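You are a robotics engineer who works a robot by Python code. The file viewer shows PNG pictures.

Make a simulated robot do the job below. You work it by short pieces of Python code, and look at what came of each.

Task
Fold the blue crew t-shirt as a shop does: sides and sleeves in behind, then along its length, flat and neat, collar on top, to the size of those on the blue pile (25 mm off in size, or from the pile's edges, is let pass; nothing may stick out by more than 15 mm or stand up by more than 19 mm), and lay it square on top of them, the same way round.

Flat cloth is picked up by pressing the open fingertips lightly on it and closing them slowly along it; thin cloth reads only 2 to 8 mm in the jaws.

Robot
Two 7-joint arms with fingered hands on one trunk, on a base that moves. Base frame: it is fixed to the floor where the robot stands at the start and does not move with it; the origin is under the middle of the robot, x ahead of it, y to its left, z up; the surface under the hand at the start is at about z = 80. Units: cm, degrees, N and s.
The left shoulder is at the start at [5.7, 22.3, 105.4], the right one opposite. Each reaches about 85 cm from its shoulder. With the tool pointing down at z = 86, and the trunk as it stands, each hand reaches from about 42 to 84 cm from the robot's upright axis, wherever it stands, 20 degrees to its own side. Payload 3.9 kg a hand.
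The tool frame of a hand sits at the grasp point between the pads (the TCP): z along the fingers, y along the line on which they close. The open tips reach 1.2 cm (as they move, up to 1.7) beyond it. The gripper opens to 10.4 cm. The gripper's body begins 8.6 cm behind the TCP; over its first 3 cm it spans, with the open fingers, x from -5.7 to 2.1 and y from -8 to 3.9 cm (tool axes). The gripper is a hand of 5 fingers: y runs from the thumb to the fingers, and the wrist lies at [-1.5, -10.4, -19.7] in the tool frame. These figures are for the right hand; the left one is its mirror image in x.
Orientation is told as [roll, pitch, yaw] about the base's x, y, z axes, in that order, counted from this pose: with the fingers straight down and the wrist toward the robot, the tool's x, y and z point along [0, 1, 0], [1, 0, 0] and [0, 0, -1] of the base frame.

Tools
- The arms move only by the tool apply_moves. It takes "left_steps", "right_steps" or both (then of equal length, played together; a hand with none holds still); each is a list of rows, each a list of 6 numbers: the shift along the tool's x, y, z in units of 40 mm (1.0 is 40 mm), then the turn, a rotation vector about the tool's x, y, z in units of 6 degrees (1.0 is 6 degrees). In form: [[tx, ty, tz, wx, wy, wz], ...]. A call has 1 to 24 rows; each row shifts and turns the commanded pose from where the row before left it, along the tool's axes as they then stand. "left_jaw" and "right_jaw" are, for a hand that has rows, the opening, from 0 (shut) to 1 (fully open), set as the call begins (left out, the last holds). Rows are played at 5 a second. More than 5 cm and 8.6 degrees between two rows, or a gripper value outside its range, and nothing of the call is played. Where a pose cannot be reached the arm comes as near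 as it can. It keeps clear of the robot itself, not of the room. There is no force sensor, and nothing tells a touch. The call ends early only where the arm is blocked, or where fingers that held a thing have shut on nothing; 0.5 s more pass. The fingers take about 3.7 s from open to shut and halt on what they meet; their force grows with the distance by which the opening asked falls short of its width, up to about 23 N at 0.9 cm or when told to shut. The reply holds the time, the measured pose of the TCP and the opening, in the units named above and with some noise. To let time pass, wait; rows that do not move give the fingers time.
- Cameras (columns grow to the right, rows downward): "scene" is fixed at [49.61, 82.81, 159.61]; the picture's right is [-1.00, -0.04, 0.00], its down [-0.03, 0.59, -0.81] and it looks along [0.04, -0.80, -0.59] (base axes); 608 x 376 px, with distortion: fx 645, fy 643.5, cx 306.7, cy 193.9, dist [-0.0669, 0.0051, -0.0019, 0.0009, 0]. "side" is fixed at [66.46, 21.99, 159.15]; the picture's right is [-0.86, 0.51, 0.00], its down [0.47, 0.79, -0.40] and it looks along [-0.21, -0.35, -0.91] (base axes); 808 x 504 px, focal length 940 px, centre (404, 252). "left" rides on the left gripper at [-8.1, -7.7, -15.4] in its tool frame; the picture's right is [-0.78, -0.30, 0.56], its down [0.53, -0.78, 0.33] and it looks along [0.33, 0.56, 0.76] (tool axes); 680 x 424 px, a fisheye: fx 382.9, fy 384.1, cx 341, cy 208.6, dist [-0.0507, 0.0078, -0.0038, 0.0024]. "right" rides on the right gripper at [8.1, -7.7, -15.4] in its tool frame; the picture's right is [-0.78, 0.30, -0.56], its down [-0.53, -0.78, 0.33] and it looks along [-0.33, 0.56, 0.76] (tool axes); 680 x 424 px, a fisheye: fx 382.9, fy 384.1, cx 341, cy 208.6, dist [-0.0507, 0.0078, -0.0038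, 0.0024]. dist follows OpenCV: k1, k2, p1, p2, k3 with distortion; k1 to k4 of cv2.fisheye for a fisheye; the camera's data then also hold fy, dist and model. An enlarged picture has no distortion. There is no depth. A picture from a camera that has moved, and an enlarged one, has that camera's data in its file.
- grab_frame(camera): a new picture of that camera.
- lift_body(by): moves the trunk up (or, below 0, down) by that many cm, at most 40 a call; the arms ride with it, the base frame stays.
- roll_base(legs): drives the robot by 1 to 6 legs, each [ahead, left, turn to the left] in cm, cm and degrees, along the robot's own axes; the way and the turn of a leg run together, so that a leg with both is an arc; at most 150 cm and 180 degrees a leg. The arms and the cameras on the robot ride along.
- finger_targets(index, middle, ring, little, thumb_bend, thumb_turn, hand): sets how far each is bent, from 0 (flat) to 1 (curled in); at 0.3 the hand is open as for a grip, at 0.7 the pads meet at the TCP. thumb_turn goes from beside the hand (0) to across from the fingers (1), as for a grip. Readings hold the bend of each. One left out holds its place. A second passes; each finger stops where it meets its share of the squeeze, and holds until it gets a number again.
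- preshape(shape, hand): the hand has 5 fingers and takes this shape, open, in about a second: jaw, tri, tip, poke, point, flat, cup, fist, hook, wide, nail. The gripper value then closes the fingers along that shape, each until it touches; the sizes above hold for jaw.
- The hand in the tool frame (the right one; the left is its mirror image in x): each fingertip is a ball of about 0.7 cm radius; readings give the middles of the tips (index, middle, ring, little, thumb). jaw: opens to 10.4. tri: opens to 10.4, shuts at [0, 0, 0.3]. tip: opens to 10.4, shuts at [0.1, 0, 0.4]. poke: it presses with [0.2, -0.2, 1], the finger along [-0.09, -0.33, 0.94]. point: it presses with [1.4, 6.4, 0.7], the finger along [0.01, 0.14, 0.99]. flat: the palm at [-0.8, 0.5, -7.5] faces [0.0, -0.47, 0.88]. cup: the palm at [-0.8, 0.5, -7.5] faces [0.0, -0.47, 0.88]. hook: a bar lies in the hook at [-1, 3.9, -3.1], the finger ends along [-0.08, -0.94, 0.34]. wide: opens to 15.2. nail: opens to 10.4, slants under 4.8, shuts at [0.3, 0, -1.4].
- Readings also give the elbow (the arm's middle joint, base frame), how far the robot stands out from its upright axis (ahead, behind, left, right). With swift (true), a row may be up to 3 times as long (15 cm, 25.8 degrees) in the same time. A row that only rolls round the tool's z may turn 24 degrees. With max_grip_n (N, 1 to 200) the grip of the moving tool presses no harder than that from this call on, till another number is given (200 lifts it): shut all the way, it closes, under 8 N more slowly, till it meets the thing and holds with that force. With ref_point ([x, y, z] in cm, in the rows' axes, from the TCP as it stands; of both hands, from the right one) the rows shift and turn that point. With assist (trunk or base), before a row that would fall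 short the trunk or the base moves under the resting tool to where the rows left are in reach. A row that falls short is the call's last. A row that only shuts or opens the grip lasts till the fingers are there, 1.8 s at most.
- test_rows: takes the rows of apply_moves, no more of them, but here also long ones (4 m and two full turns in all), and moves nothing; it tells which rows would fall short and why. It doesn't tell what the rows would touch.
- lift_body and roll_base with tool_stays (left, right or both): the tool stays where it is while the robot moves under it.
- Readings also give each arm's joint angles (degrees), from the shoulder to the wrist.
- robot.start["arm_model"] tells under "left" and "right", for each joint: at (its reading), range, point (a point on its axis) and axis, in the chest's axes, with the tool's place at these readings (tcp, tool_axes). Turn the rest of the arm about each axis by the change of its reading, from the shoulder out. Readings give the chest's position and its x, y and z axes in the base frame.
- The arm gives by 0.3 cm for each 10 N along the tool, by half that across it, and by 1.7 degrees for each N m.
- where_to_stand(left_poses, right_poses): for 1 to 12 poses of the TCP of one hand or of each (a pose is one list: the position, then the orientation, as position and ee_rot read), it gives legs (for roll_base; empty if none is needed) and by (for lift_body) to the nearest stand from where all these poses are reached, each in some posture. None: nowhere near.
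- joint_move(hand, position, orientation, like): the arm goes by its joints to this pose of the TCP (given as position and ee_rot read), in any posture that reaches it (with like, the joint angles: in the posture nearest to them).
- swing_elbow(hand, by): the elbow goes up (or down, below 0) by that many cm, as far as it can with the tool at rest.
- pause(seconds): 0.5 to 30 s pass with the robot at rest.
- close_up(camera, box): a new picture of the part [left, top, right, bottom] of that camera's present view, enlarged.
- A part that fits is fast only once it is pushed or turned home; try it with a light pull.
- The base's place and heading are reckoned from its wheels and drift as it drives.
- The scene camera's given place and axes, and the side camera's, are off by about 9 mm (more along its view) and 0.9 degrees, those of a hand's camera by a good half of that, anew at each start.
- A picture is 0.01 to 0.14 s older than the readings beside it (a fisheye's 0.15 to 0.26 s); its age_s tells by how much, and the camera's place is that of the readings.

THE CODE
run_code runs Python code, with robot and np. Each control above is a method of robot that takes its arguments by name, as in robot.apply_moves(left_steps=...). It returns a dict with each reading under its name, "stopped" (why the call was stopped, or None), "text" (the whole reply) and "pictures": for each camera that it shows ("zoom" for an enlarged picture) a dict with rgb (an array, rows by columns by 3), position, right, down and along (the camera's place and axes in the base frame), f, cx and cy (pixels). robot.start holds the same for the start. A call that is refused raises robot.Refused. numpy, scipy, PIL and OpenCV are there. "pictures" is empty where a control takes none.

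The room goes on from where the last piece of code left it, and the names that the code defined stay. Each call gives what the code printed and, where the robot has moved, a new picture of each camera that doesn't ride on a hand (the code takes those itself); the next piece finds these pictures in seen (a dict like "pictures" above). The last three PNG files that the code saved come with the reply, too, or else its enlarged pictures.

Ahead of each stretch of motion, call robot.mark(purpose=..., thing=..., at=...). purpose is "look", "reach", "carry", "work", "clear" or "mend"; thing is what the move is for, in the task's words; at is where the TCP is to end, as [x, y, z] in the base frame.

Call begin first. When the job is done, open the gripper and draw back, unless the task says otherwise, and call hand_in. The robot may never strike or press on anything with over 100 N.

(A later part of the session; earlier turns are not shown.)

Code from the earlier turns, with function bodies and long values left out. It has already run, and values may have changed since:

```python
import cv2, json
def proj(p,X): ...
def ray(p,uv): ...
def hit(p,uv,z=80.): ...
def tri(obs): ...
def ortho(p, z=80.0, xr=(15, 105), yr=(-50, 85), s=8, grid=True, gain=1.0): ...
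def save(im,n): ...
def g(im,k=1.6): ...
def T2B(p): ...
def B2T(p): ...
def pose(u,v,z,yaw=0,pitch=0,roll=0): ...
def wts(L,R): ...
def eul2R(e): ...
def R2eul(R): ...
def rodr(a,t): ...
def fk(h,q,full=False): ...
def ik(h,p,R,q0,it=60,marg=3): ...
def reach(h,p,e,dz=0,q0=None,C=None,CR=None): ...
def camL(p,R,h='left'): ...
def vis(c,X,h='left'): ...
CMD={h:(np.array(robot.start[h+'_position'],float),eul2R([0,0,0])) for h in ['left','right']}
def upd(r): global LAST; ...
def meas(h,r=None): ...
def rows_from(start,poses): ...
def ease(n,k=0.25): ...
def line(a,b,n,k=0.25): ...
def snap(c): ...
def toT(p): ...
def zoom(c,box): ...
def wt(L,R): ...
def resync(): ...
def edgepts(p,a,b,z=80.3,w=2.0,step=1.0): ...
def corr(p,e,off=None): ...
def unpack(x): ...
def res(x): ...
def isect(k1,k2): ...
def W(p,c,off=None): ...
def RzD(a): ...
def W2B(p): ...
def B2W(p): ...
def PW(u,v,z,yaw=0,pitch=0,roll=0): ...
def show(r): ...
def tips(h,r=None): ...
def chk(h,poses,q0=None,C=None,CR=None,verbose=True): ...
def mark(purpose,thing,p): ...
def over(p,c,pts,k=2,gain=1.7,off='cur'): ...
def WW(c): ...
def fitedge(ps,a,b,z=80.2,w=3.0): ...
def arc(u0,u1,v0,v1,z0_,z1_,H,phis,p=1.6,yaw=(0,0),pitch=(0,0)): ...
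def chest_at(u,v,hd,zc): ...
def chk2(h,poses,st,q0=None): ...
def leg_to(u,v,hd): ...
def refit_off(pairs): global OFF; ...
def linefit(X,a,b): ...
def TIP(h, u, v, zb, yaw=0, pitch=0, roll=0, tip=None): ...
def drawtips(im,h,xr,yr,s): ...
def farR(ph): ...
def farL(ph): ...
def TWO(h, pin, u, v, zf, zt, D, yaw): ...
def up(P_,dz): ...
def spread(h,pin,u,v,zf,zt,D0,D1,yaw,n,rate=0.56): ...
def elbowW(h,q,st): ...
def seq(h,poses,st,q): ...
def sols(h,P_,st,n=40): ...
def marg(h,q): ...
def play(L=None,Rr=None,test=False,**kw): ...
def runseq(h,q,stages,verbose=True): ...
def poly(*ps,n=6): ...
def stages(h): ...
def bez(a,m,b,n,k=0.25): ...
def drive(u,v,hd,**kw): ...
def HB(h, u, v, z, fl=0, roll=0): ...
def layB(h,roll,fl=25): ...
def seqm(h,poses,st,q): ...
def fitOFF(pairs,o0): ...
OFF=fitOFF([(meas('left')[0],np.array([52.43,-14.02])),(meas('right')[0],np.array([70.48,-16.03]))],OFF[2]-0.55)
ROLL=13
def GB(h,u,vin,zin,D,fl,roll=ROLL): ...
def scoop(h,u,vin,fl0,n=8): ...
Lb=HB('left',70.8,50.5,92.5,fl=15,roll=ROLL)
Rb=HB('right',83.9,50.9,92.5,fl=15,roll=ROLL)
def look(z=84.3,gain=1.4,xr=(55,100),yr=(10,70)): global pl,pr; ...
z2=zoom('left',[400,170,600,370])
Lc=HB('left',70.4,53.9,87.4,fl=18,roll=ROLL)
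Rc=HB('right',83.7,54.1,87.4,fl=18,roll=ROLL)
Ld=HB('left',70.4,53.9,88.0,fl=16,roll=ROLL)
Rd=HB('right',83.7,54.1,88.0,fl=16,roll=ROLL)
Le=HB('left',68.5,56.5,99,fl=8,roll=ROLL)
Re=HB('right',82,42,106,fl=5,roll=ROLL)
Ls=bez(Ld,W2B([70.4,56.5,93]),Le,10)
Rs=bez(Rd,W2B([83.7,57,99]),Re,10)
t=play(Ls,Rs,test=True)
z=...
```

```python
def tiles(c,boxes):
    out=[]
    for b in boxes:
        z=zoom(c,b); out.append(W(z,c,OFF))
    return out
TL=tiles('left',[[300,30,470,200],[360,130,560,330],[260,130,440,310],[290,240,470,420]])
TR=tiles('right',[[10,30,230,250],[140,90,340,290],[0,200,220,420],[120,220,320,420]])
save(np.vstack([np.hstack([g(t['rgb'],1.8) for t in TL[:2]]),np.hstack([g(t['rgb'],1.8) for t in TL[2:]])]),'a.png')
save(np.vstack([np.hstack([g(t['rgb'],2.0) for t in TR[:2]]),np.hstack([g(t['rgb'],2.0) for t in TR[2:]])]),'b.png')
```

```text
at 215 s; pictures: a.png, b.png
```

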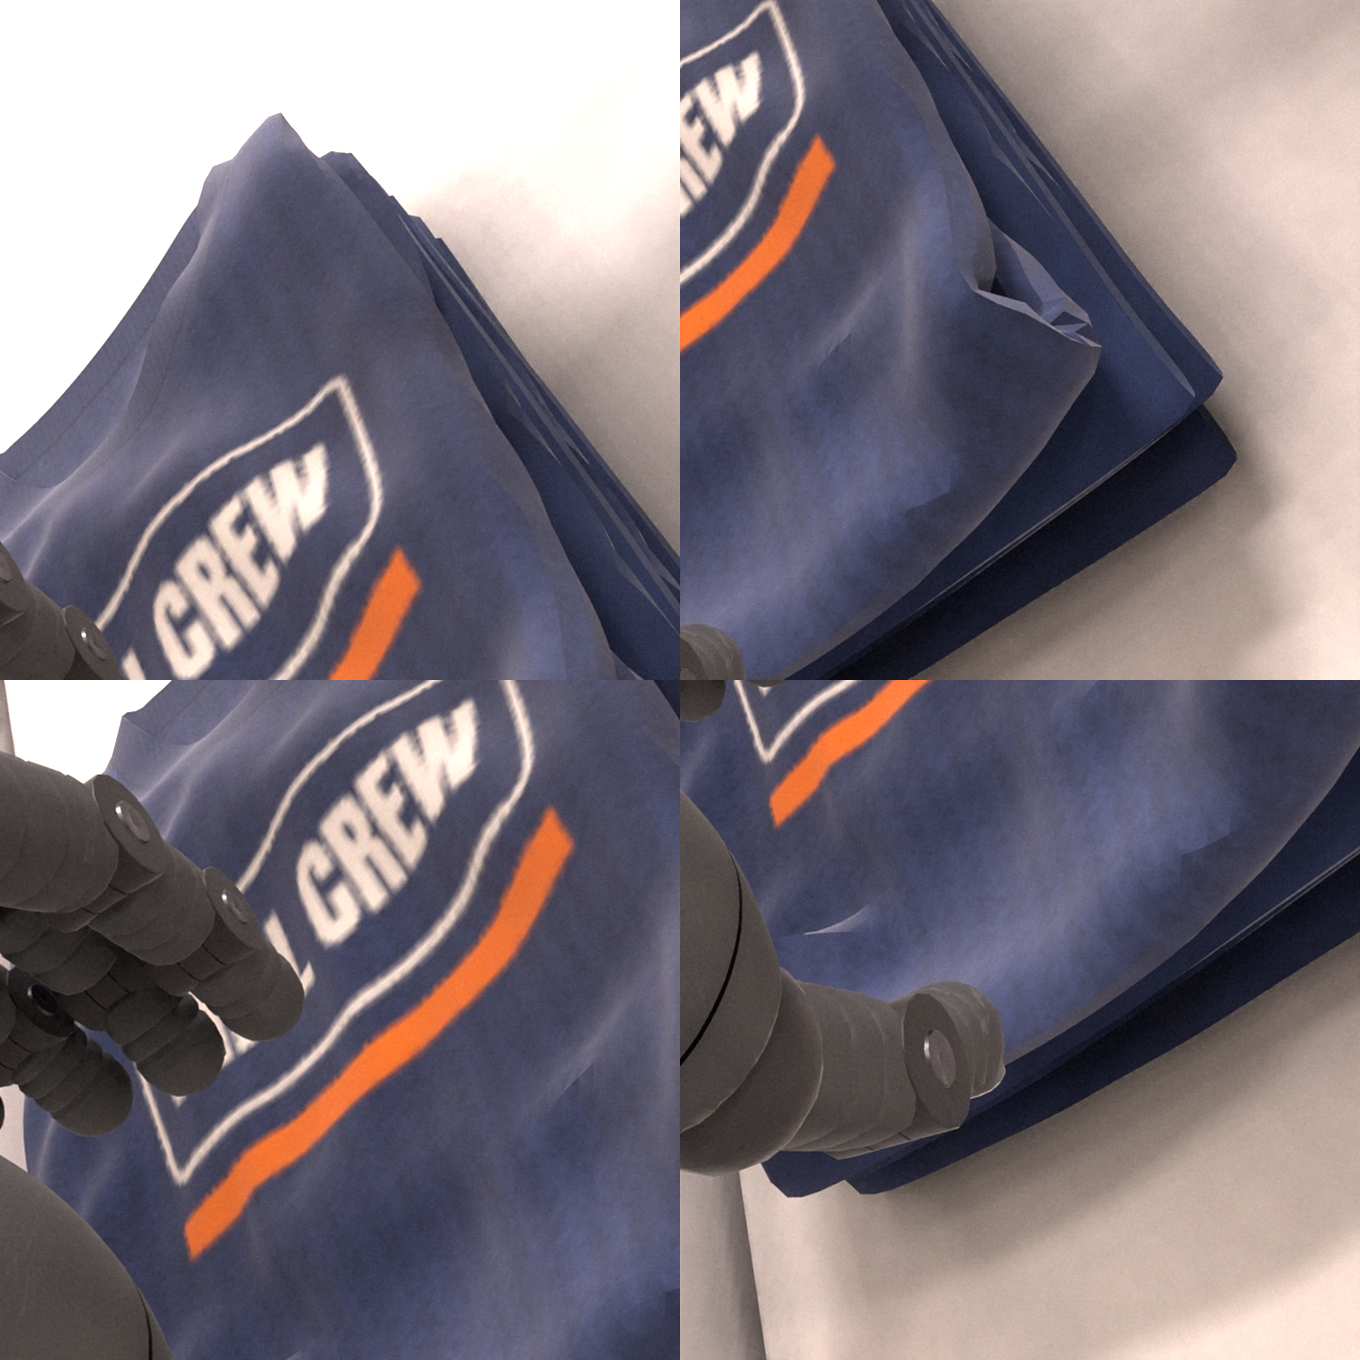

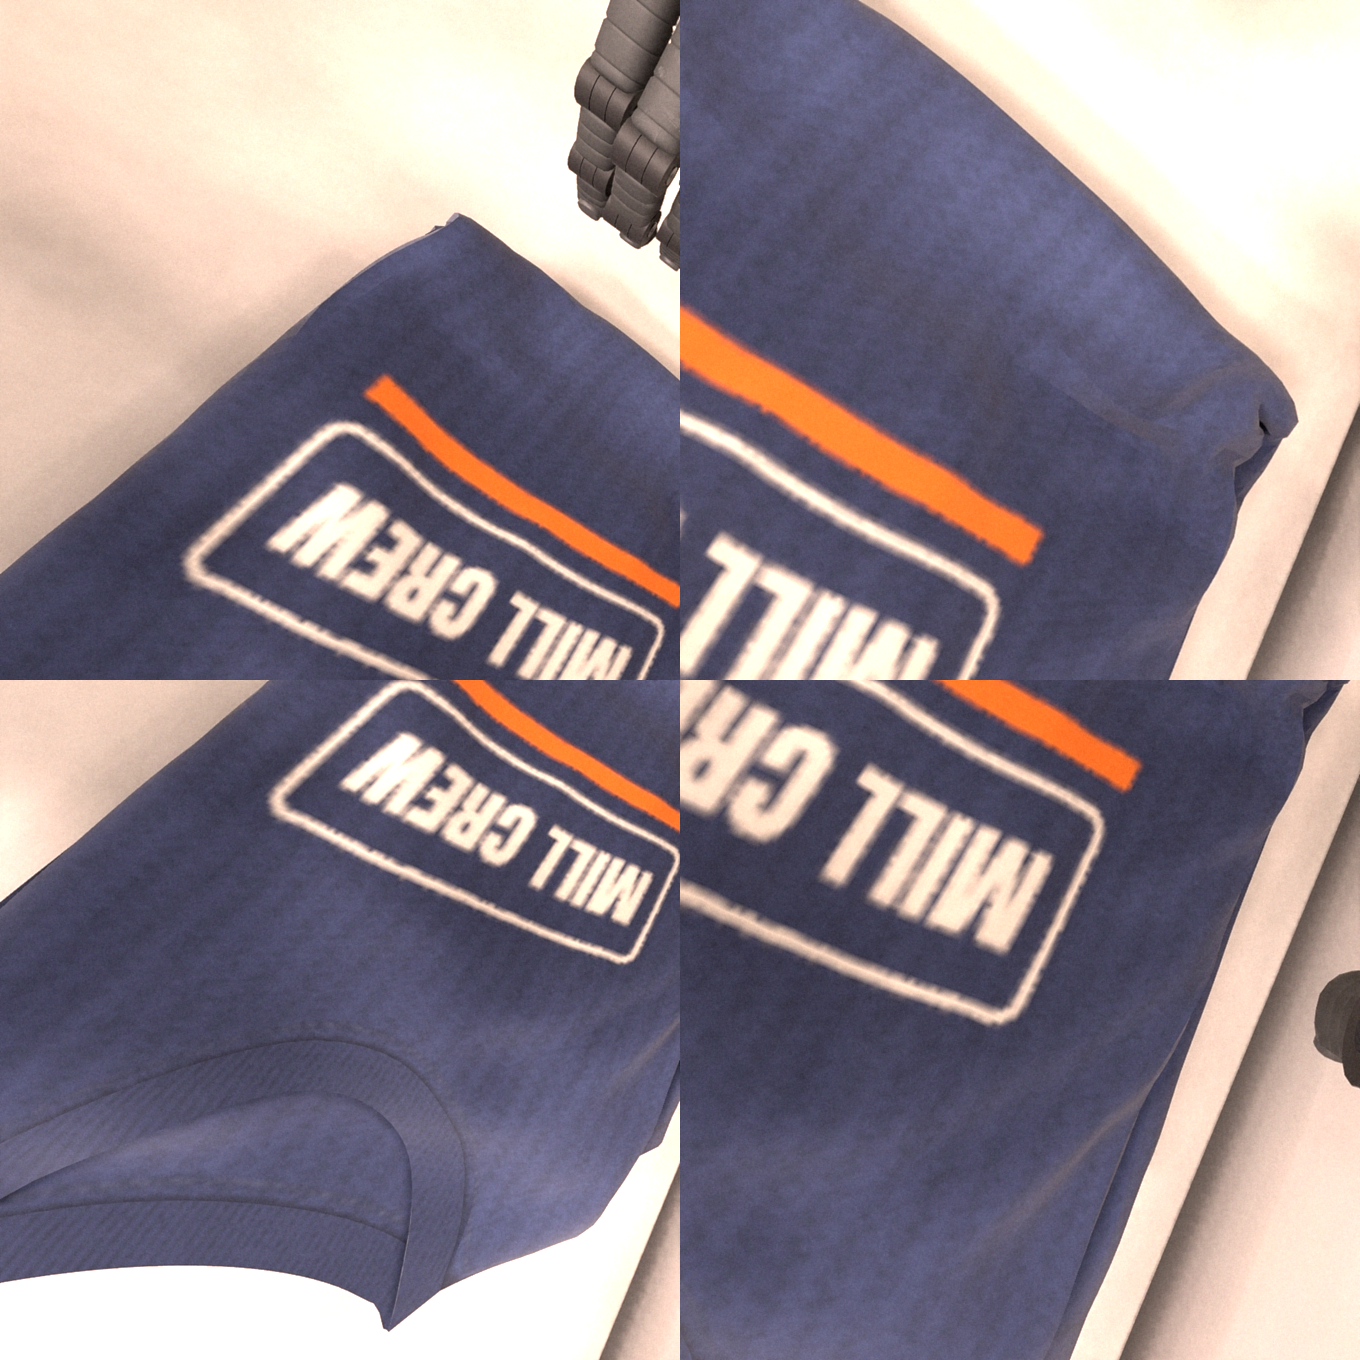

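```python
from scipy import ndimage as ndi
def mosaic(T,Xg,Yg,Z):
    P=np.stack([Xg,Yg,np.broadcast_to(Z,Xg.shape)],-1)
    acc=np.zeros(Xg.shape,np.float32); ws=np.zeros(Xg.shape,np.float32)
    for t in T:
        if 'hp' not in t:
            gr=np.log(t['rgb'].astype(np.float32).mean(-1)+5)
            t['lg']=cv2.GaussianBlur(gr,(0,0),1.2); t['hp']=1
        uv=proj(t,P).astype(np.float32); h,w=t['lg'].shape
        wt=np.clip(np.minimum(np.minimum(uv[...,0],w-1-uv[...,0]),np.minimum(uv[...,1],h-1-uv[...,1]))/40,0,1)
        acc+=wt*cv2.remap(t['lg'],uv[...,0],uv[...,1],cv2.INTER_LINEAR); ws+=wt
    return acc/np.maximum(ws,1e-6),ws>0.05
def bp(im,s1,s2): 
    d=cv2.GaussianBlur(im,(0,0),s1)-cv2.GaussianBlur(im,(0,0),s2)
    return d/np.sqrt(cv2.GaussianBlur(d*d,(0,0),s2*1.5)+1e-6)
def sweep(TA,TB,xr=(58,97),yr=(14,62),s=10,zs=np.arange(83,92,0.15),win=10,du=0):
    xs=np.arange(xr[1],xr[0],-1/s); ys=np.arange(yr[1],yr[0],-1/s); Xg,Yg=np.meshgrid(xs,ys,indexing='ij')
    C=[]
    for z in zs:
        a,ma=mosaic(TA,Xg,Yg,z); b,mb=mosaic(TB,Xg+du,Yg,z)
        a=bp(a,1.0,4); b=bp(b,1.0,4); m=(ma&mb)
        C.append(cv2.GaussianBlur(a*b*m,(0,0),win))
    C=np.array(C); return xs,ys,zs,C
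import time; t0=time.time()
# epipolar residual from logo corners
obs={'barN1':((TL[2],(553,127)),(TR[0],(365,392))),'barN2':((TL[2],(573,165)),(TR[0],(385,375))),
     'barF1':((TL[2],(185,545)),(TR[1],(350,566))),'barF2':((TL[2],(192,581)),(TR[1],(363,533))),
     'frNc':((TL[0],(340,378)),(TR[0],(188,565)))}
for k,o in obs.items(): print(k,tri([(p,np.array([uv],float)) for p,uv in o]))
```

```text
barN1 (array([66.47, 44.57, 89.78]), [0.14, 0.14])
barN2 (array([66.51, 45.69, 89.6 ]), [0.11, 0.11])
barF1 (array([83.73, 44.51, 87.75]), [0.25, 0.25])
barF2 (array([83.7 , 45.67, 87.66]), [0.16, 0.16])
frNc (array([66.44, 36.33, 88.24]), [0.15, 0.15])
at 215 s; pictures: none, as the robot has not moved
```

```python
t0=time.time()
res={}
for du in (-0.4,0,0.4):
    xs,ys,zs,C=sweep(TL,TR,s=8,zs=np.arange(84,91.5,0.2),win=8,du=du)
    res[du]=C; print(du,C.max(0)[60:260,60:300].mean(),time.time()-t0)
def hshow(xs,ys,zs,C,thr=0.25,lo=84,hi=91,sc=2.5):
    H=zs[C.argmax(0)]; Q=C.max(0)
    im=cv2.applyColorMap(np.clip((H-lo)/(hi-lo)*255,0,255).astype(np.uint8),cv2.COLORMAP_TURBO)[...,::-1].copy(); im[Q<thr]=0
    im=cv2.resize(im,None,fx=sc,fy=sc,interpolation=cv2.INTER_NEAREST); s=1/(xs[0]-xs[1])
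    for x in np.arange(62,96,3):
        for y in np.arange(18,60,3):
            i=int((xs[0]-x)*s); j=int((ys[0]-y)*s)
            if 0<=i<len(xs) and 0<=j<len(ys) and Q[i,j]>thr: cv2.putText(im,'%.1f'%(H[i,j]-84.3),(int(j*sc)-12,int(i*sc)+4),0,0.45,(0,0,0),1)
    for x in range(60,96,5): cv2.putText(im,str(x),(2,int((xs[0]-x)*s*sc)),0,0.45,(255,255,255),1)
    for y in range(15,61,5): cv2.putText(im,str(y),(int((ys[0]-y)*s*sc),12),0,0.45,(255,255,255),1)
    return im
Cm=np.max([res[d] for d in res],0)
save(hshow(xs,ys,zs,Cm),'a.png')
```

```text
-0.4 0.2656816 2.5536904335021973
0 0.28047064 5.033921480178833
0.4 0.31857345 6.82806134223938
at 215 s; pictures: a.png
```

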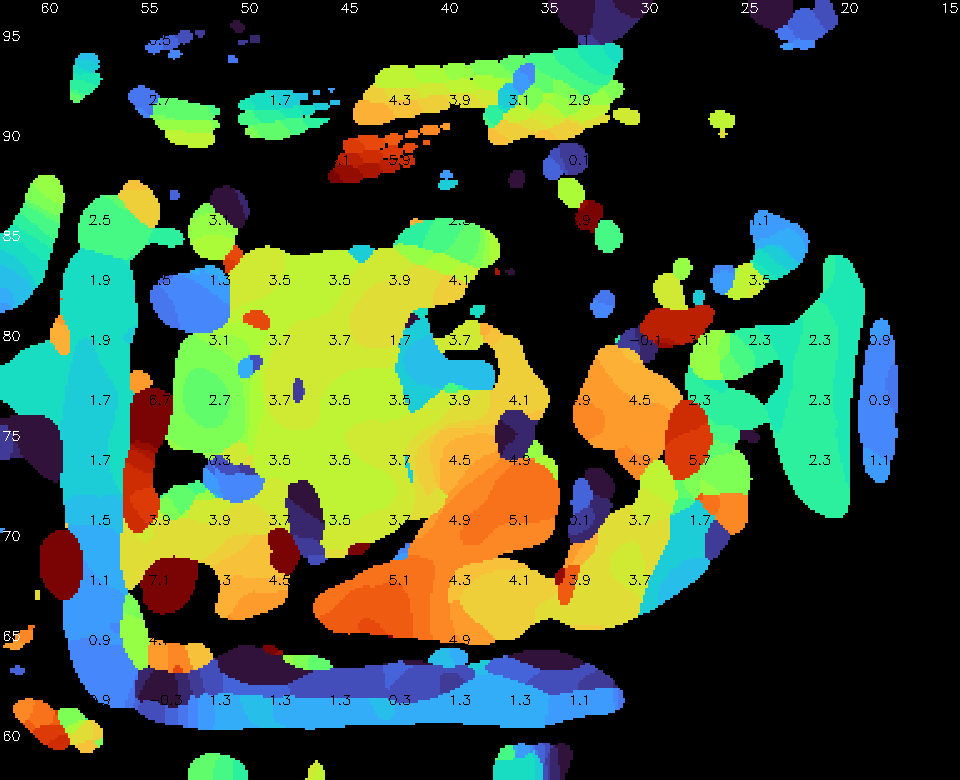

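```python
def ispic(x): return isinstance(x,dict) and 'rgb' in x and 'position' in x
for k,v_ in list(globals().items()):
    if ispic(v_): print(k,v_['rgb'].shape,np.round(v_['position'],1),v_.get('model'))
    elif isinstance(v_,(list,tuple)) and len(v_) and ispic(v_[0]): print(k,'list',len(v_),[np.round(a['position'],0).tolist() for a in v_ if ispic(a)][:6])
    elif isinstance(v_,dict) and len(v_) and any(ispic(a) for a in v_.values()): print(k,'dict',[(kk,np.round(a['position'],0).tolist()) for kk,a in v_.items() if ispic(a)][:8])
z2w=W(z2,'left',OFF)
for zt in (84.3,85,85.7):
    print(zt,hit(z2w,np.array([[495,378.]]),zt),hit(TL[1],np.array([[513,399.]]),zt), np.array([59.52,66.07,97.73])+(np.array([63.08,54.75,84.3])-np.array([59.52,66.07,97.73]))*(97.73-zt)/(97.73-84.3))
```

```text
seen dict [('scene', [50.0, 83.0, 160.0]), ('side', [66.0, 22.0, 159.0])]
P dict [('left', [37.0, 10.0, 120.0]), ('right', [43.0, -6.0, 117.0]), ('scene', [50.0, 83.0, 160.0]), ('side', [66.0, 22.0, 159.0])]
p (424, 680, 3) [ 32.9 -46.   96.8] fisheye
z1 (680, 680, 3) [ 36.7   9.5 119.6] None
z2 (680, 680, 3) [ 33.5  79.6 103.2] None
z3 (504, 808, 3) [ 66.5  22.  159.2] None
S (376, 608, 3) [ 75.7  60.5 160. ] radial
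D (504, 808, 3) [ 66.5  22.  159.2] None
z (680, 680, 3) [ 29.4  82.8 110.9] None
V1 (424, 680, 3) [ 49.1  30.2 124.9] fisheye
Z1 (680, 680, 3) [ 49.1  30.2 124.9] None
Z2 (680, 680, 3) [ 49.1  30.2 124.9] None
Z3 (680, 680, 3) [ 49.1  30.2 124.9] None
Zs (378, 608, 3) [ 49.6  82.8 159.6] None
Za (378, 608, 3) [ 49.6  82.8 159.6] None
Zb (504, 808, 3) [ 66.5  22.  159.2] None
A_L (424, 680, 3) [ 41.6  17.  124.8] fisheye
A_R (424, 680, 3) [ 49.1 -19.  116.6] fisheye
B_L (424, 680, 3) [23.4 -4.4 99.3] fisheye
B_R (424, 680, 3) [ 46.8 -31.3  99.5] fisheye
Zl (680, 680, 3) [ 37.2  69.6 114.9] None
Zr (680, 680, 3) [ 54.   60.6 118. ] None
ws (376, 608, 3) [ 75.7  60.5 160. ] radial
wd (504, 808, 3) [ 70.   -2.7 159.1] None
wl (424, 680, 3) [ 37.2  69.6 114.9] fisheye
wr (424, 680, 3) [ 54.   60.6 118. ] fisheye
Z_a (378, 608, 3) [ 49.6  82.8 159.6] None
Z_b (378, 608, 3) [ 49.6  82.8 159.6] None
Z_c (378, 608, 3) [ 49.6  82.8 159.6] None
zs1 (378, 608, 3) [ 75.7  60.5 160. ] None
zs2 (378, 608, 3) [ 75.7  60.5 160. ] None
M_L (680, 680, 3) [ 50.2   6.2 102.3] None
M_R (680, 680, 3) [ 56.9 -28.1 100.4] None
zsd (504, 808, 3) [ 70.   -2.7 159.1] None
Zs2 (378, 608, 3) [ 49.6  82.8 159.6] None
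Zd (504, 808, 3) [ 66.5  22.  159.2] None
q_ (378, 608, 3) [ 75.7  60.5 160. ] None
Zs0 (378, 608, 3) [ 49.6  82.8 159.6] None
Zr2 (680, 680, 3) [ 66.5   0.1 109.3] None
Zb2 (504, 808, 3) [ 66.5  22.  159.2] None
Zl0 (680, 680, 3) [45.   6.4 93.2] None
Zr0 (680, 680, 3) [61.2 -2.6 96.9] None
wl_ (424, 680, 3) [ 60.2 -11.5 131.2] fisheye
Zs1 (378, 608, 3) [ 49.6  82.8 159.6] None
q1 (378, 608, 3) [ 75.7  60.5 160. ] None
ql (680, 680, 3) [ 60.2 -11.5 131.2] None
pl (424, 680, 3) [ 57.2  66.4 110.9] fisheye
pr (424, 680, 3) [ 70.4  35.7 119.7] fisheye
ps (376, 608, 3) [ 75.7  60.5 160. ] radial
pd (504, 808, 3) [ 70.   -2.7 159.1] None
zz (680, 680, 3) [ 59.9  62.  103.2] None
TL list 4 [[57.0, 66.0, 111.0], [57.0, 66.0, 111.0], [57.0, 66.0, 111.0], [57.0, 66.0, 111.0]]
TR list 4 [[70.0, 36.0, 120.0], [70.0, 36.0, 120.0], [70.0, 36.0, 120.0], [70.0, 36.0, 120.0]]
84.3 [[63.05 54.65 84.3 ]] [[63.14 54.67 84.3 ]] [63.08 54.75 84.3 ]
85 [[62.93 54.93 85.  ]] [[62.99 54.98 85.  ]] [62.89 55.34 85.  ]
85.7 [[62.81 55.2  85.7 ]] [[62.83 55.29 85.7 ]] [62.71 55.93 85.7 ]
at 215 s; pictures: none, as the robot has not moved
```

```python
print('near corner',tri([(TL[1],np.array([[420,346.]])),(TR[0],np.array([[458,214.]]))]))
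print('far neck pt',tri([(TL[2],np.array([[127,35.]])),(TR[2],np.array([[388,650.]]))]))
def prep(T,fm=None):
    for t in T:
        rgb=t['rgb'].astype(np.float32); sm=cv2.GaussianBlur(rgb,(0,0),2)
        blue=(sm[...,2]>sm[...,0]*1.04)
        t['mask']=blue.astype(np.float32)
        t['lg']=cv2.GaussianBlur(np.log(rgb.mean(-1)+5),(0,0),1.0); t['hp']=1
def mos(T,P):
    sh=P.shape[:2]; acc=np.zeros(sh,np.float32); ws=np.zeros(sh,np.float32)
    for t in T:
        uv=proj(t,P).astype(np.float32); h,w=t['lg'].shape
        wt=np.clip(np.minimum(np.minimum(uv[...,0],w-1-uv[...,0]),np.minimum(uv[...,1],h-1-uv[...,1]))/40,0,1)
        acc+=wt*cv2.remap(t['lg'],uv[...,0],uv[...,1],cv2.INTER_LINEAR); ws+=wt
    return acc/np.maximum(ws,1e-6),ws>0.05
def sgm(Cst,p1):
    # Cst[z,i,j] cost; linear smoothness with truncation
    n=Cst.shape[0]; D=np.minimum(np.abs(np.arange(n)[:,None]-np.arange(n)[None,:]),12)**1.3*p1
    tot=np.zeros_like(Cst)
    for ax in (1,2):
        for rev in (0,1):
            A=np.moveaxis(Cst,ax,0); A=A[::-1] if rev else A; O=np.zeros_like(A); prev=np.zeros_like(A[0])
            for i in range(len(A)):
                m=(prev[None]+D[:,:,None]).min(1); prev=A[i]+m-m.min(0); O[i]=prev
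            O=O[::-1] if rev else O; tot+=np.moveaxis(O,0,ax)
    return tot
def hmap(TA,TB,sh=(0.4,0.0),xr=(58,97),yr=(14,62),s=8,it=2):
    prep(TA);prep(TB)
    xs=np.arange(xr[1],xr[0],-1/s); ys=np.arange(yr[1],yr[0],-1/s); Xg,Yg=np.meshgrid(xs,ys,indexing='ij')
    H=np.full(Xg.shape,87.5)
    for k in range(it):
        dz=np.arange(-3.6,3.61,0.2) if k==0 else np.arange(-1.2,1.21,0.1); C=[]
        for d in dz:
            a,ma=mos(TA,np.stack([Xg,Yg,H+d],-1)); b,mb=mos(TB,np.stack([Xg+sh[0],Yg+sh[1],H+d],-1))
            C.append(cv2.GaussianBlur(bp(a,0.9,3)*bp(b,0.9,3)*(ma&mb),(0,0),5)[::4,::4])
        C=np.array(C); S_=sgm(-C,0.06 if k==0 else 0.04); am=S_.argmin(0)
        Q=np.take_along_axis(C,am[None],0)[0]
        Hn=H[::4,::4]+dz[am]
        H=cv2.resize(cv2.GaussianBlur(ndi.median_filter(Hn,3),(0,0),1.0),Xg.shape[::-1])
    return xs,ys,H,cv2.resize(cv2.GaussianBlur(Q,(0,0),1.5),Xg.shape[::-1])
def hshow2(xs,ys,H,Q,thr=0.15,lo=84,hi=91,sc=2.8,ref=84.3):
    im=cv2.applyColorMap(np.clip((H-lo)/(hi-lo)*255,0,255).astype(np.uint8),cv2.COLORMAP_TURBO)[...,::-1].copy(); im[Q<thr]//=3
    im=cv2.resize(im,None,fx=sc,fy=sc,interpolation=cv2.INTER_NEAREST); s=1/(xs[0]-xs[1])
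    for x in np.arange(62,94,2):
        for y in np.arange(18,60,2):
            i=int((xs[0]-x)*s); j=int((ys[0]-y)*s)
            if 0<=i<len(xs) and 0<=j<len(ys) and Q[i,j]>thr: cv2.putText(im,'%.1f'%(H[i,j]-ref),(int(j*sc)-12,int(i*sc)+4),0,0.45,(0,0,0),1)
    for x in range(60,96,5): cv2.putText(im,str(x),(2,int((xs[0]-x)*s*sc)),0,0.45,(255,255,255),1)
    for y in range(15,61,5): cv2.putText(im,str(y),(int((ys[0]-y)*s*sc),12),0,0.45,(255,255,255),1)
    return im
xs,ys,H1,Q1=hmap(TL,TR,it=3)
save(hshow2(xs,ys,H1,Q1),'a.png')
```

```text
near corner (array([63.51, 54.52, 88.55]), [0.34, 0.34])
far neck pt (array([83.15, 19.06, 86.2 ]), [0.16, 0.16])
at 215 s; pictures: a.png
```

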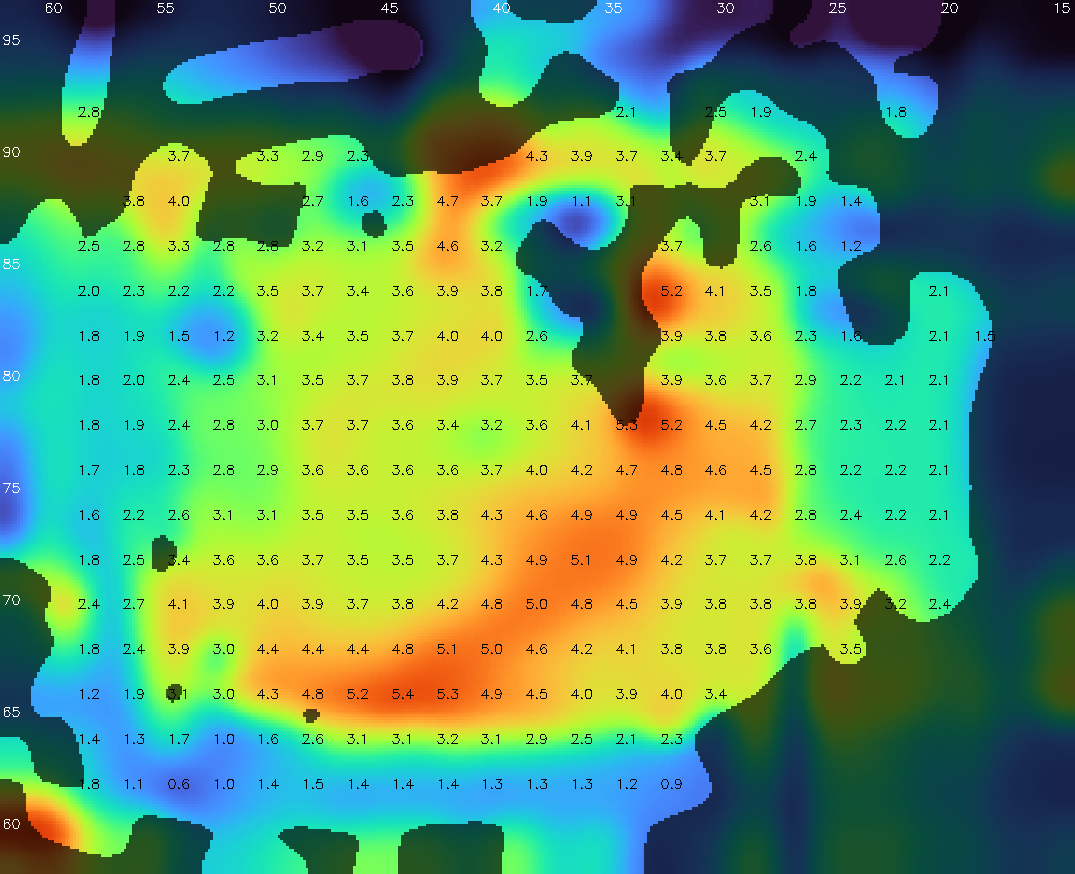

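```python
def campose(h,P_):
    p,R=P_; c=np.array([-8.1 if h=='left' else 8.1,-7.7,-15.4]); a=np.array([0.33 if h=='left' else -0.33,0.56,0.76])
    return B2W(p+R@c), B2W(p+R@a)-B2W(p)
for (u,v,z_,fl,ro) in [(58,56,87,0,30),(58,54,86,0,35),(57,54,86,0,40),(58,52,86,-10,35)]:
    P_=HB('left',u,v,z_,fl,ro); Ls=bez(CMD['left'],W2B([60,56,97]),P_,10)
    print((u,v,z_,fl,ro),campose('left',P_),B2W(P_[0]+P_[1]@np.array([1.5,-10.4,-19.7])),chk('left',Ls,verbose=False))
```

```text
(58, 56, 87, 0, 30) (array([43.29, 63.7 , 96.29]), array([ 0.67, -0.56, -0.49])) [ 49.45  66.4  104.81] (np.float64(0.0), array([ 73.25,  46.58, -92.8 , 105.84,  97.35, -36.02, -77.42]))
(58, 54, 86, 0, 35) (array([42.53, 61.7 , 93.97]), array([ 0.71, -0.56, -0.43])) [ 47.93  64.4  103.  ] (np.float64(0.0), array([ 71.64,  46.  , -95.23, 108.82,  87.73, -28.87, -72.19]))
(57, 54, 86, 0, 40) (array([40.9 , 61.7 , 92.59]), array([ 0.74, -0.56, -0.37])) [ 45.49  64.4  102.06] (np.float64(0.0), array([ 69.4 ,  49.01, -95.63, 112.72,  80.03, -23.92, -69.93]))
(58, 52, 86, -10, 35) (array([41.9 , 56.91, 94.87]), array([ 0.76, -0.42, -0.5 ])) [ 47.07  58.82 104.23] (np.float64(0.0), array([  76.15,   40.41, -100.61,  114.66,   56.12,  -34.93,  -36.7 ]))
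at 215 s; pictures: none, as the robot has not moved
```

```python
Lf=HB('left',57.5,54,86,0,40); Ls=bez(CMD['left'],W2B([59,56,97]),Lf,12)
t=play(Ls,None,test=True)
if 'every row' in t['text']:
    mark('look','blue crew t-shirt',Lf[0])
    r=play(Ls,None)
    pl=WW('left'); save(cv2.resize(g(pl['rgb'],1.4),None,fx=1.6,fy=1.6),'a.png')
    print(proj(pl,np.array([[63,55,85],[63,20,85],[63,38,85],[91,20,86]])))
```

```text
every row is in reach
left fingertips at the last pose, as now bent (base frame): [[35.1, 67.7, 85.3], [36.3, 68.2, 86.4], [37.2, 68.5, 87.7], [37.7, 68.5, 89.6], [32.7, 75.1, 85.7]]
t 218.1 stopped None
left W [57.53 54.01 86.  ] rot [ 39.8  -0.1 -90.1] open 6.2 err [0.03 0.01 0.  ] q [69.5, 48.2, -95.3, 111.7, 81.4, -24.3, -71.1]
right W [ 82.03  41.99 105.95] rot [-13.    4.8  88.9] open 6.23 err [ 0.03 -0.01 -0.05] q [97.1, 36.6, -86.1, 76.0, -83.5, 63.9, 149.7]
base W [20.75 31.93] 24.5 chest [ 18.84  31.04 119.38] 1.6
[[335.6  330.37]
 [253.56  45.8 ]
 [279.08 142.07]
 [233.11 195.79]]
at 218 s; pictures: scene, side, a.png
```

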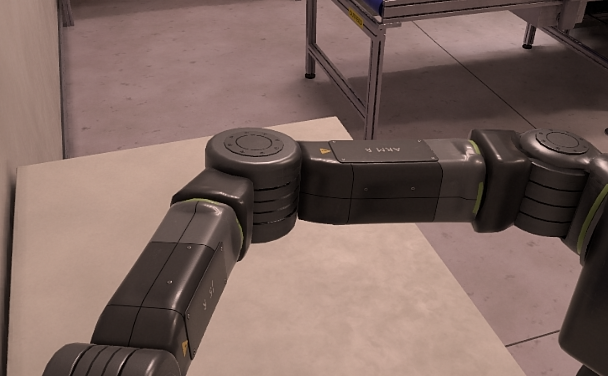

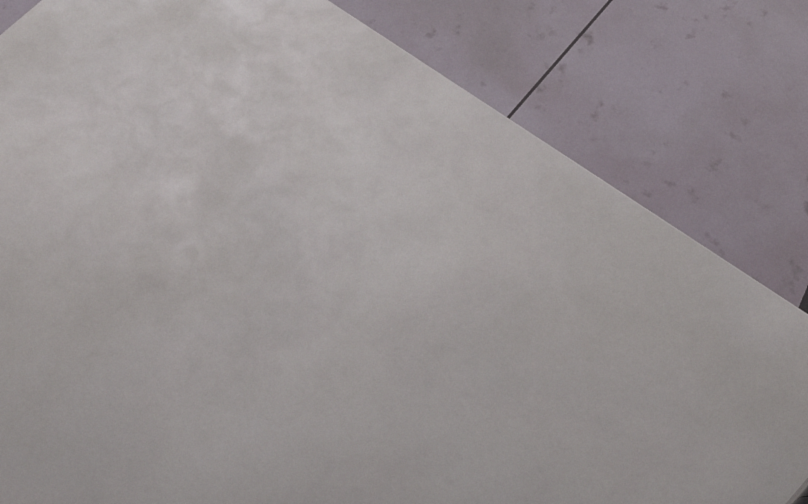

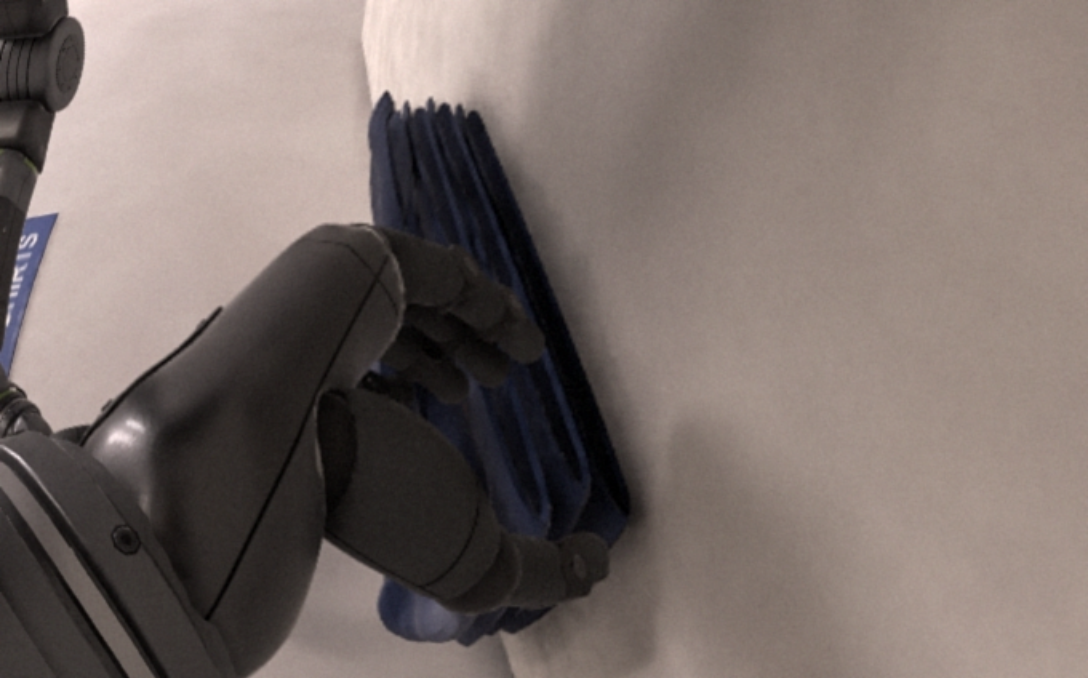

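```python
TS=tiles('left',[[210,40,350,180],[230,150,400,320],[230,250,400,420]])
def vplane(T,u0=63,vr=(14,62),zr=(79,93),s=28,gain=2.2):
    vs=np.arange(vr[1],vr[0],-1/s); zs_=np.arange(zr[1],zr[0],-1/s); Zg,Vg=np.meshgrid(zs_,vs,indexing='ij')
    P_=np.stack([np.full_like(Vg,u0),Vg,Zg],-1); acc=np.zeros(Vg.shape+(3,),np.float32); ws=np.zeros(Vg.shape,np.float32)
    for t in T:
        uv=proj(t,P_).astype(np.float32); h,w=t['rgb'].shape[:2]
        wt=np.clip(np.minimum(np.minimum(uv[...,0],w-1-uv[...,0]),np.minimum(uv[...,1],h-1-uv[...,1]))/40,0,1)
        acc+=wt[...,None]*cv2.remap(np.ascontiguousarray(t['rgb']),uv[...,0],uv[...,1],cv2.INTER_LINEAR); ws+=wt
    im=np.clip(acc/np.maximum(ws,1e-6)[...,None]*gain,0,255).astype(np.uint8)
    for zz_ in range(int(zr[0])+1,int(zr[1])+1):
        r_=int((zr[1]-zz_)*s); cv2.line(im,(0,r_),(25,r_),(255,255,0),1); cv2.putText(im,str(zz_),(28,r_+4),0,0.4,(255,0,0),1)
        for vv in range(15,62,5): cv2.circle(im,(int((vr[1]-vv)*s),r_),1,(255,255,0),-1)
    for vv in range(15,62,5): cv2.putText(im,str(vv),(int((vr[1]-vv)*s)-8,12),0,0.45,(255,0,0),1)
    return im
save(vplane(TS),'b.png')
save(np.hstack([np.rot90(g(t['rgb'],2.4),-1) for t in (TS[2],TS[0])]),'a.png')
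```

```text
at 218 s; pictures: b.png, a.png
```

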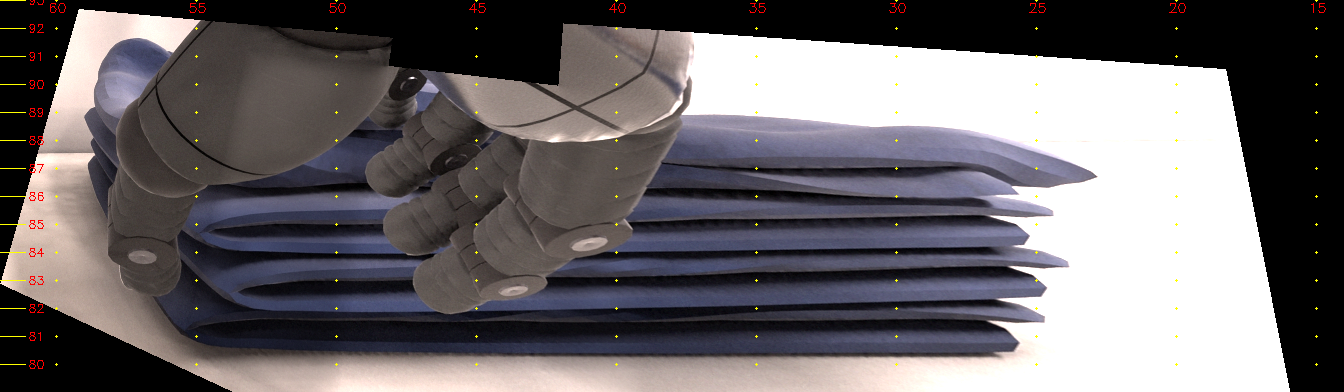

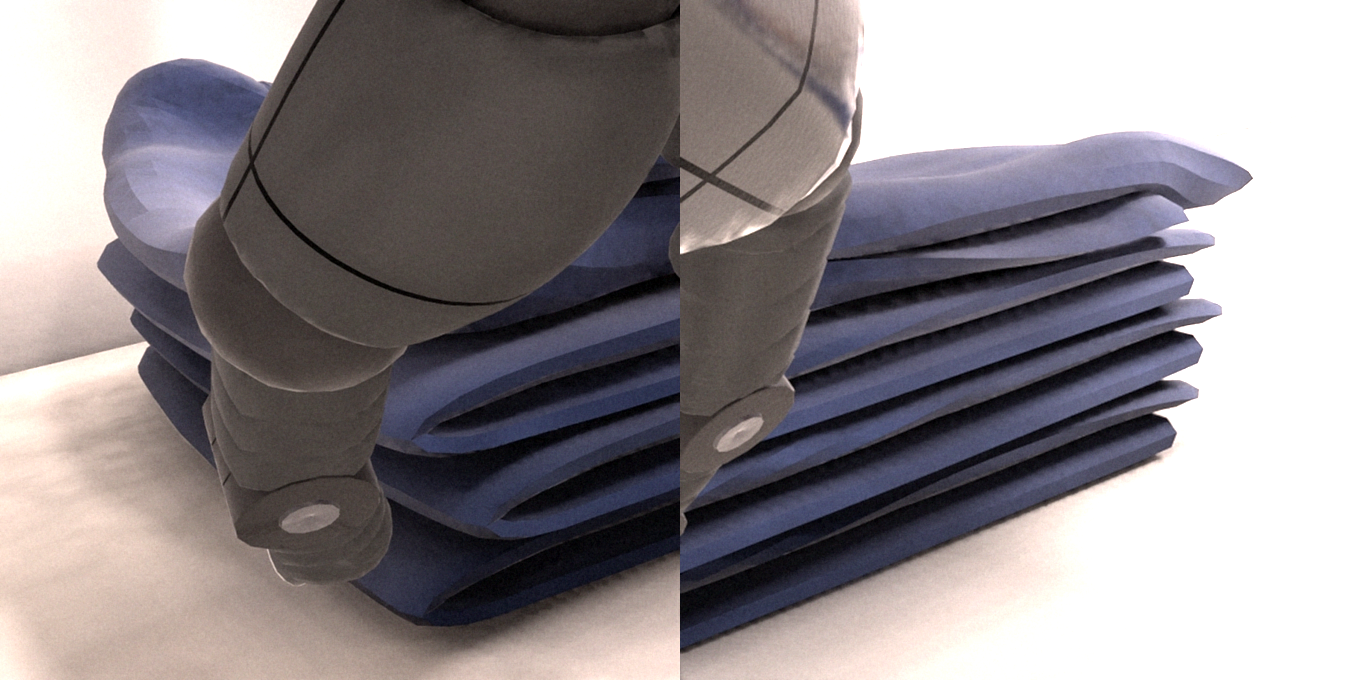

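```python
def yawed(P_,u,v,z_,a): return (W2B([u,v,z_]),RzD(a)@P_[1])
Lg=yawed(Lf,56.5,61,86,27); Ls=line(CMD['left'],Lg,7)
t=play(Ls,None,test=True)
if 'every row' in t['text']:
    mark('look','blue crew t-shirt',Lg[0])
    r=play(Ls,None)
    pl=WW('left'); save(cv2.resize(g(pl['rgb'],1.4),None,fx=1.6,fy=1.6),'a.png')
    print(proj(pl,np.array([[63,55,87],[63,30,87],[63,42,87]])))
```

```text
every row is in reach
left fingertips at the last pose, as now bent (base frame): [[33.2, 74.8, 85.3], [34.0, 75.8, 86.4], [34.7, 76.5, 87.7], [35.2, 76.7, 89.7], [27.7, 80.3, 85.7]]
t 220.4 stopped None
left W [56.56 61.04 85.99] rot [ 40.2  -0.2 -62.9] open 6.2 err [ 0.06  0.04 -0.01] q [51.9, 54.7, -77.6, 119.6, 35.8, -34.6, -22.9]
right W [ 82.03  42.   105.95] rot [-13.    4.8  88.9] open 6.23 err [ 0.03 -0.   -0.05] q [97.0, 36.6, -86.1, 75.9, -83.5, 63.9, 149.6]
base W [20.75 31.93] 24.5 chest [ 18.82  31.05 119.38] 1.6
[[276.74 192.76]
 [256.92 -55.56]
 [261.52  34.43]]
at 220 s; pictures: scene, side, a.png
```

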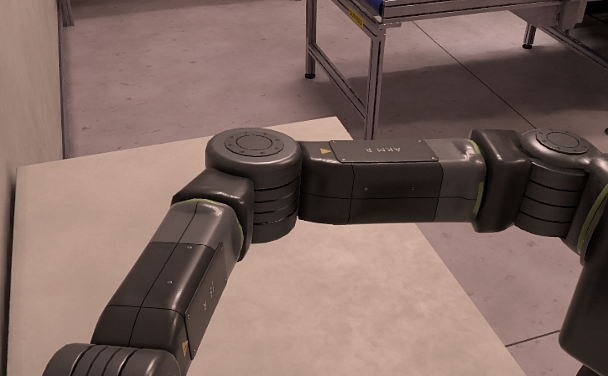

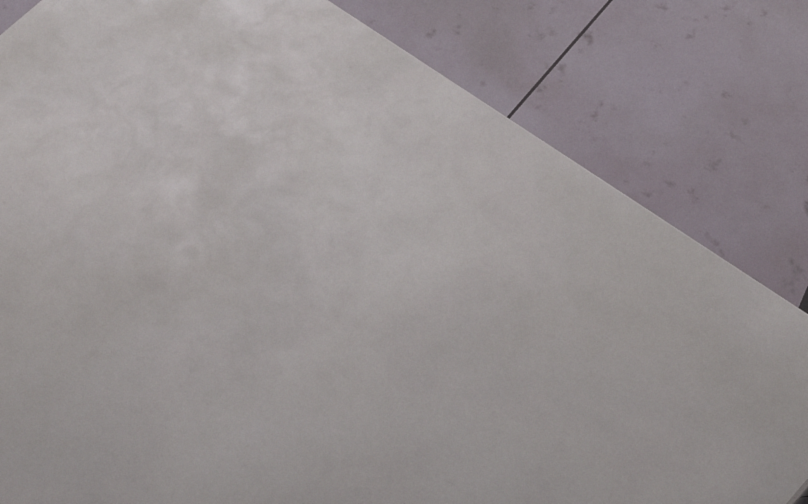

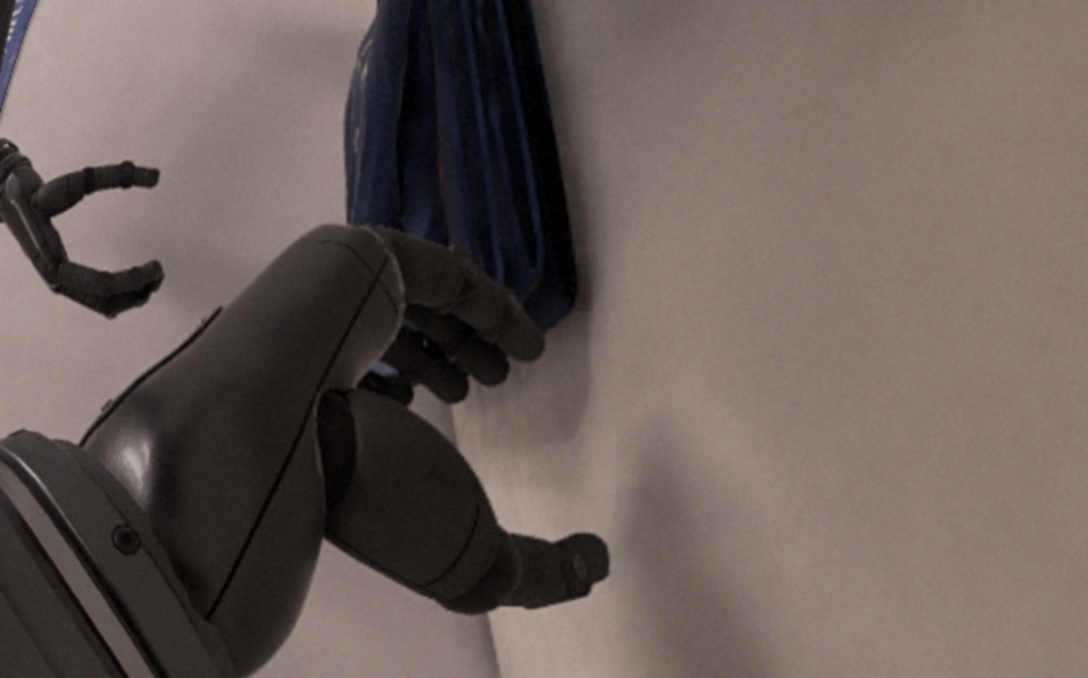

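```python
TS2=tiles('left',[[190,0,370,180],[200,0,310,110],[200,70,310,180]])
def gam(im,gn=3.0,gm=0.8): return (np.clip(im.astype(float)*gn/255,0,1)**gm*255).astype(np.uint8)
save(gam(vplane(TS2,gain=1.0)),'b.png')
save(cv2.resize(np.rot90(gam(TS2[0]['rgb']),-1).copy(),None,fx=1.6,fy=1.6),'a.png')
```

```text
at 220 s; pictures: b.png, a.png
```

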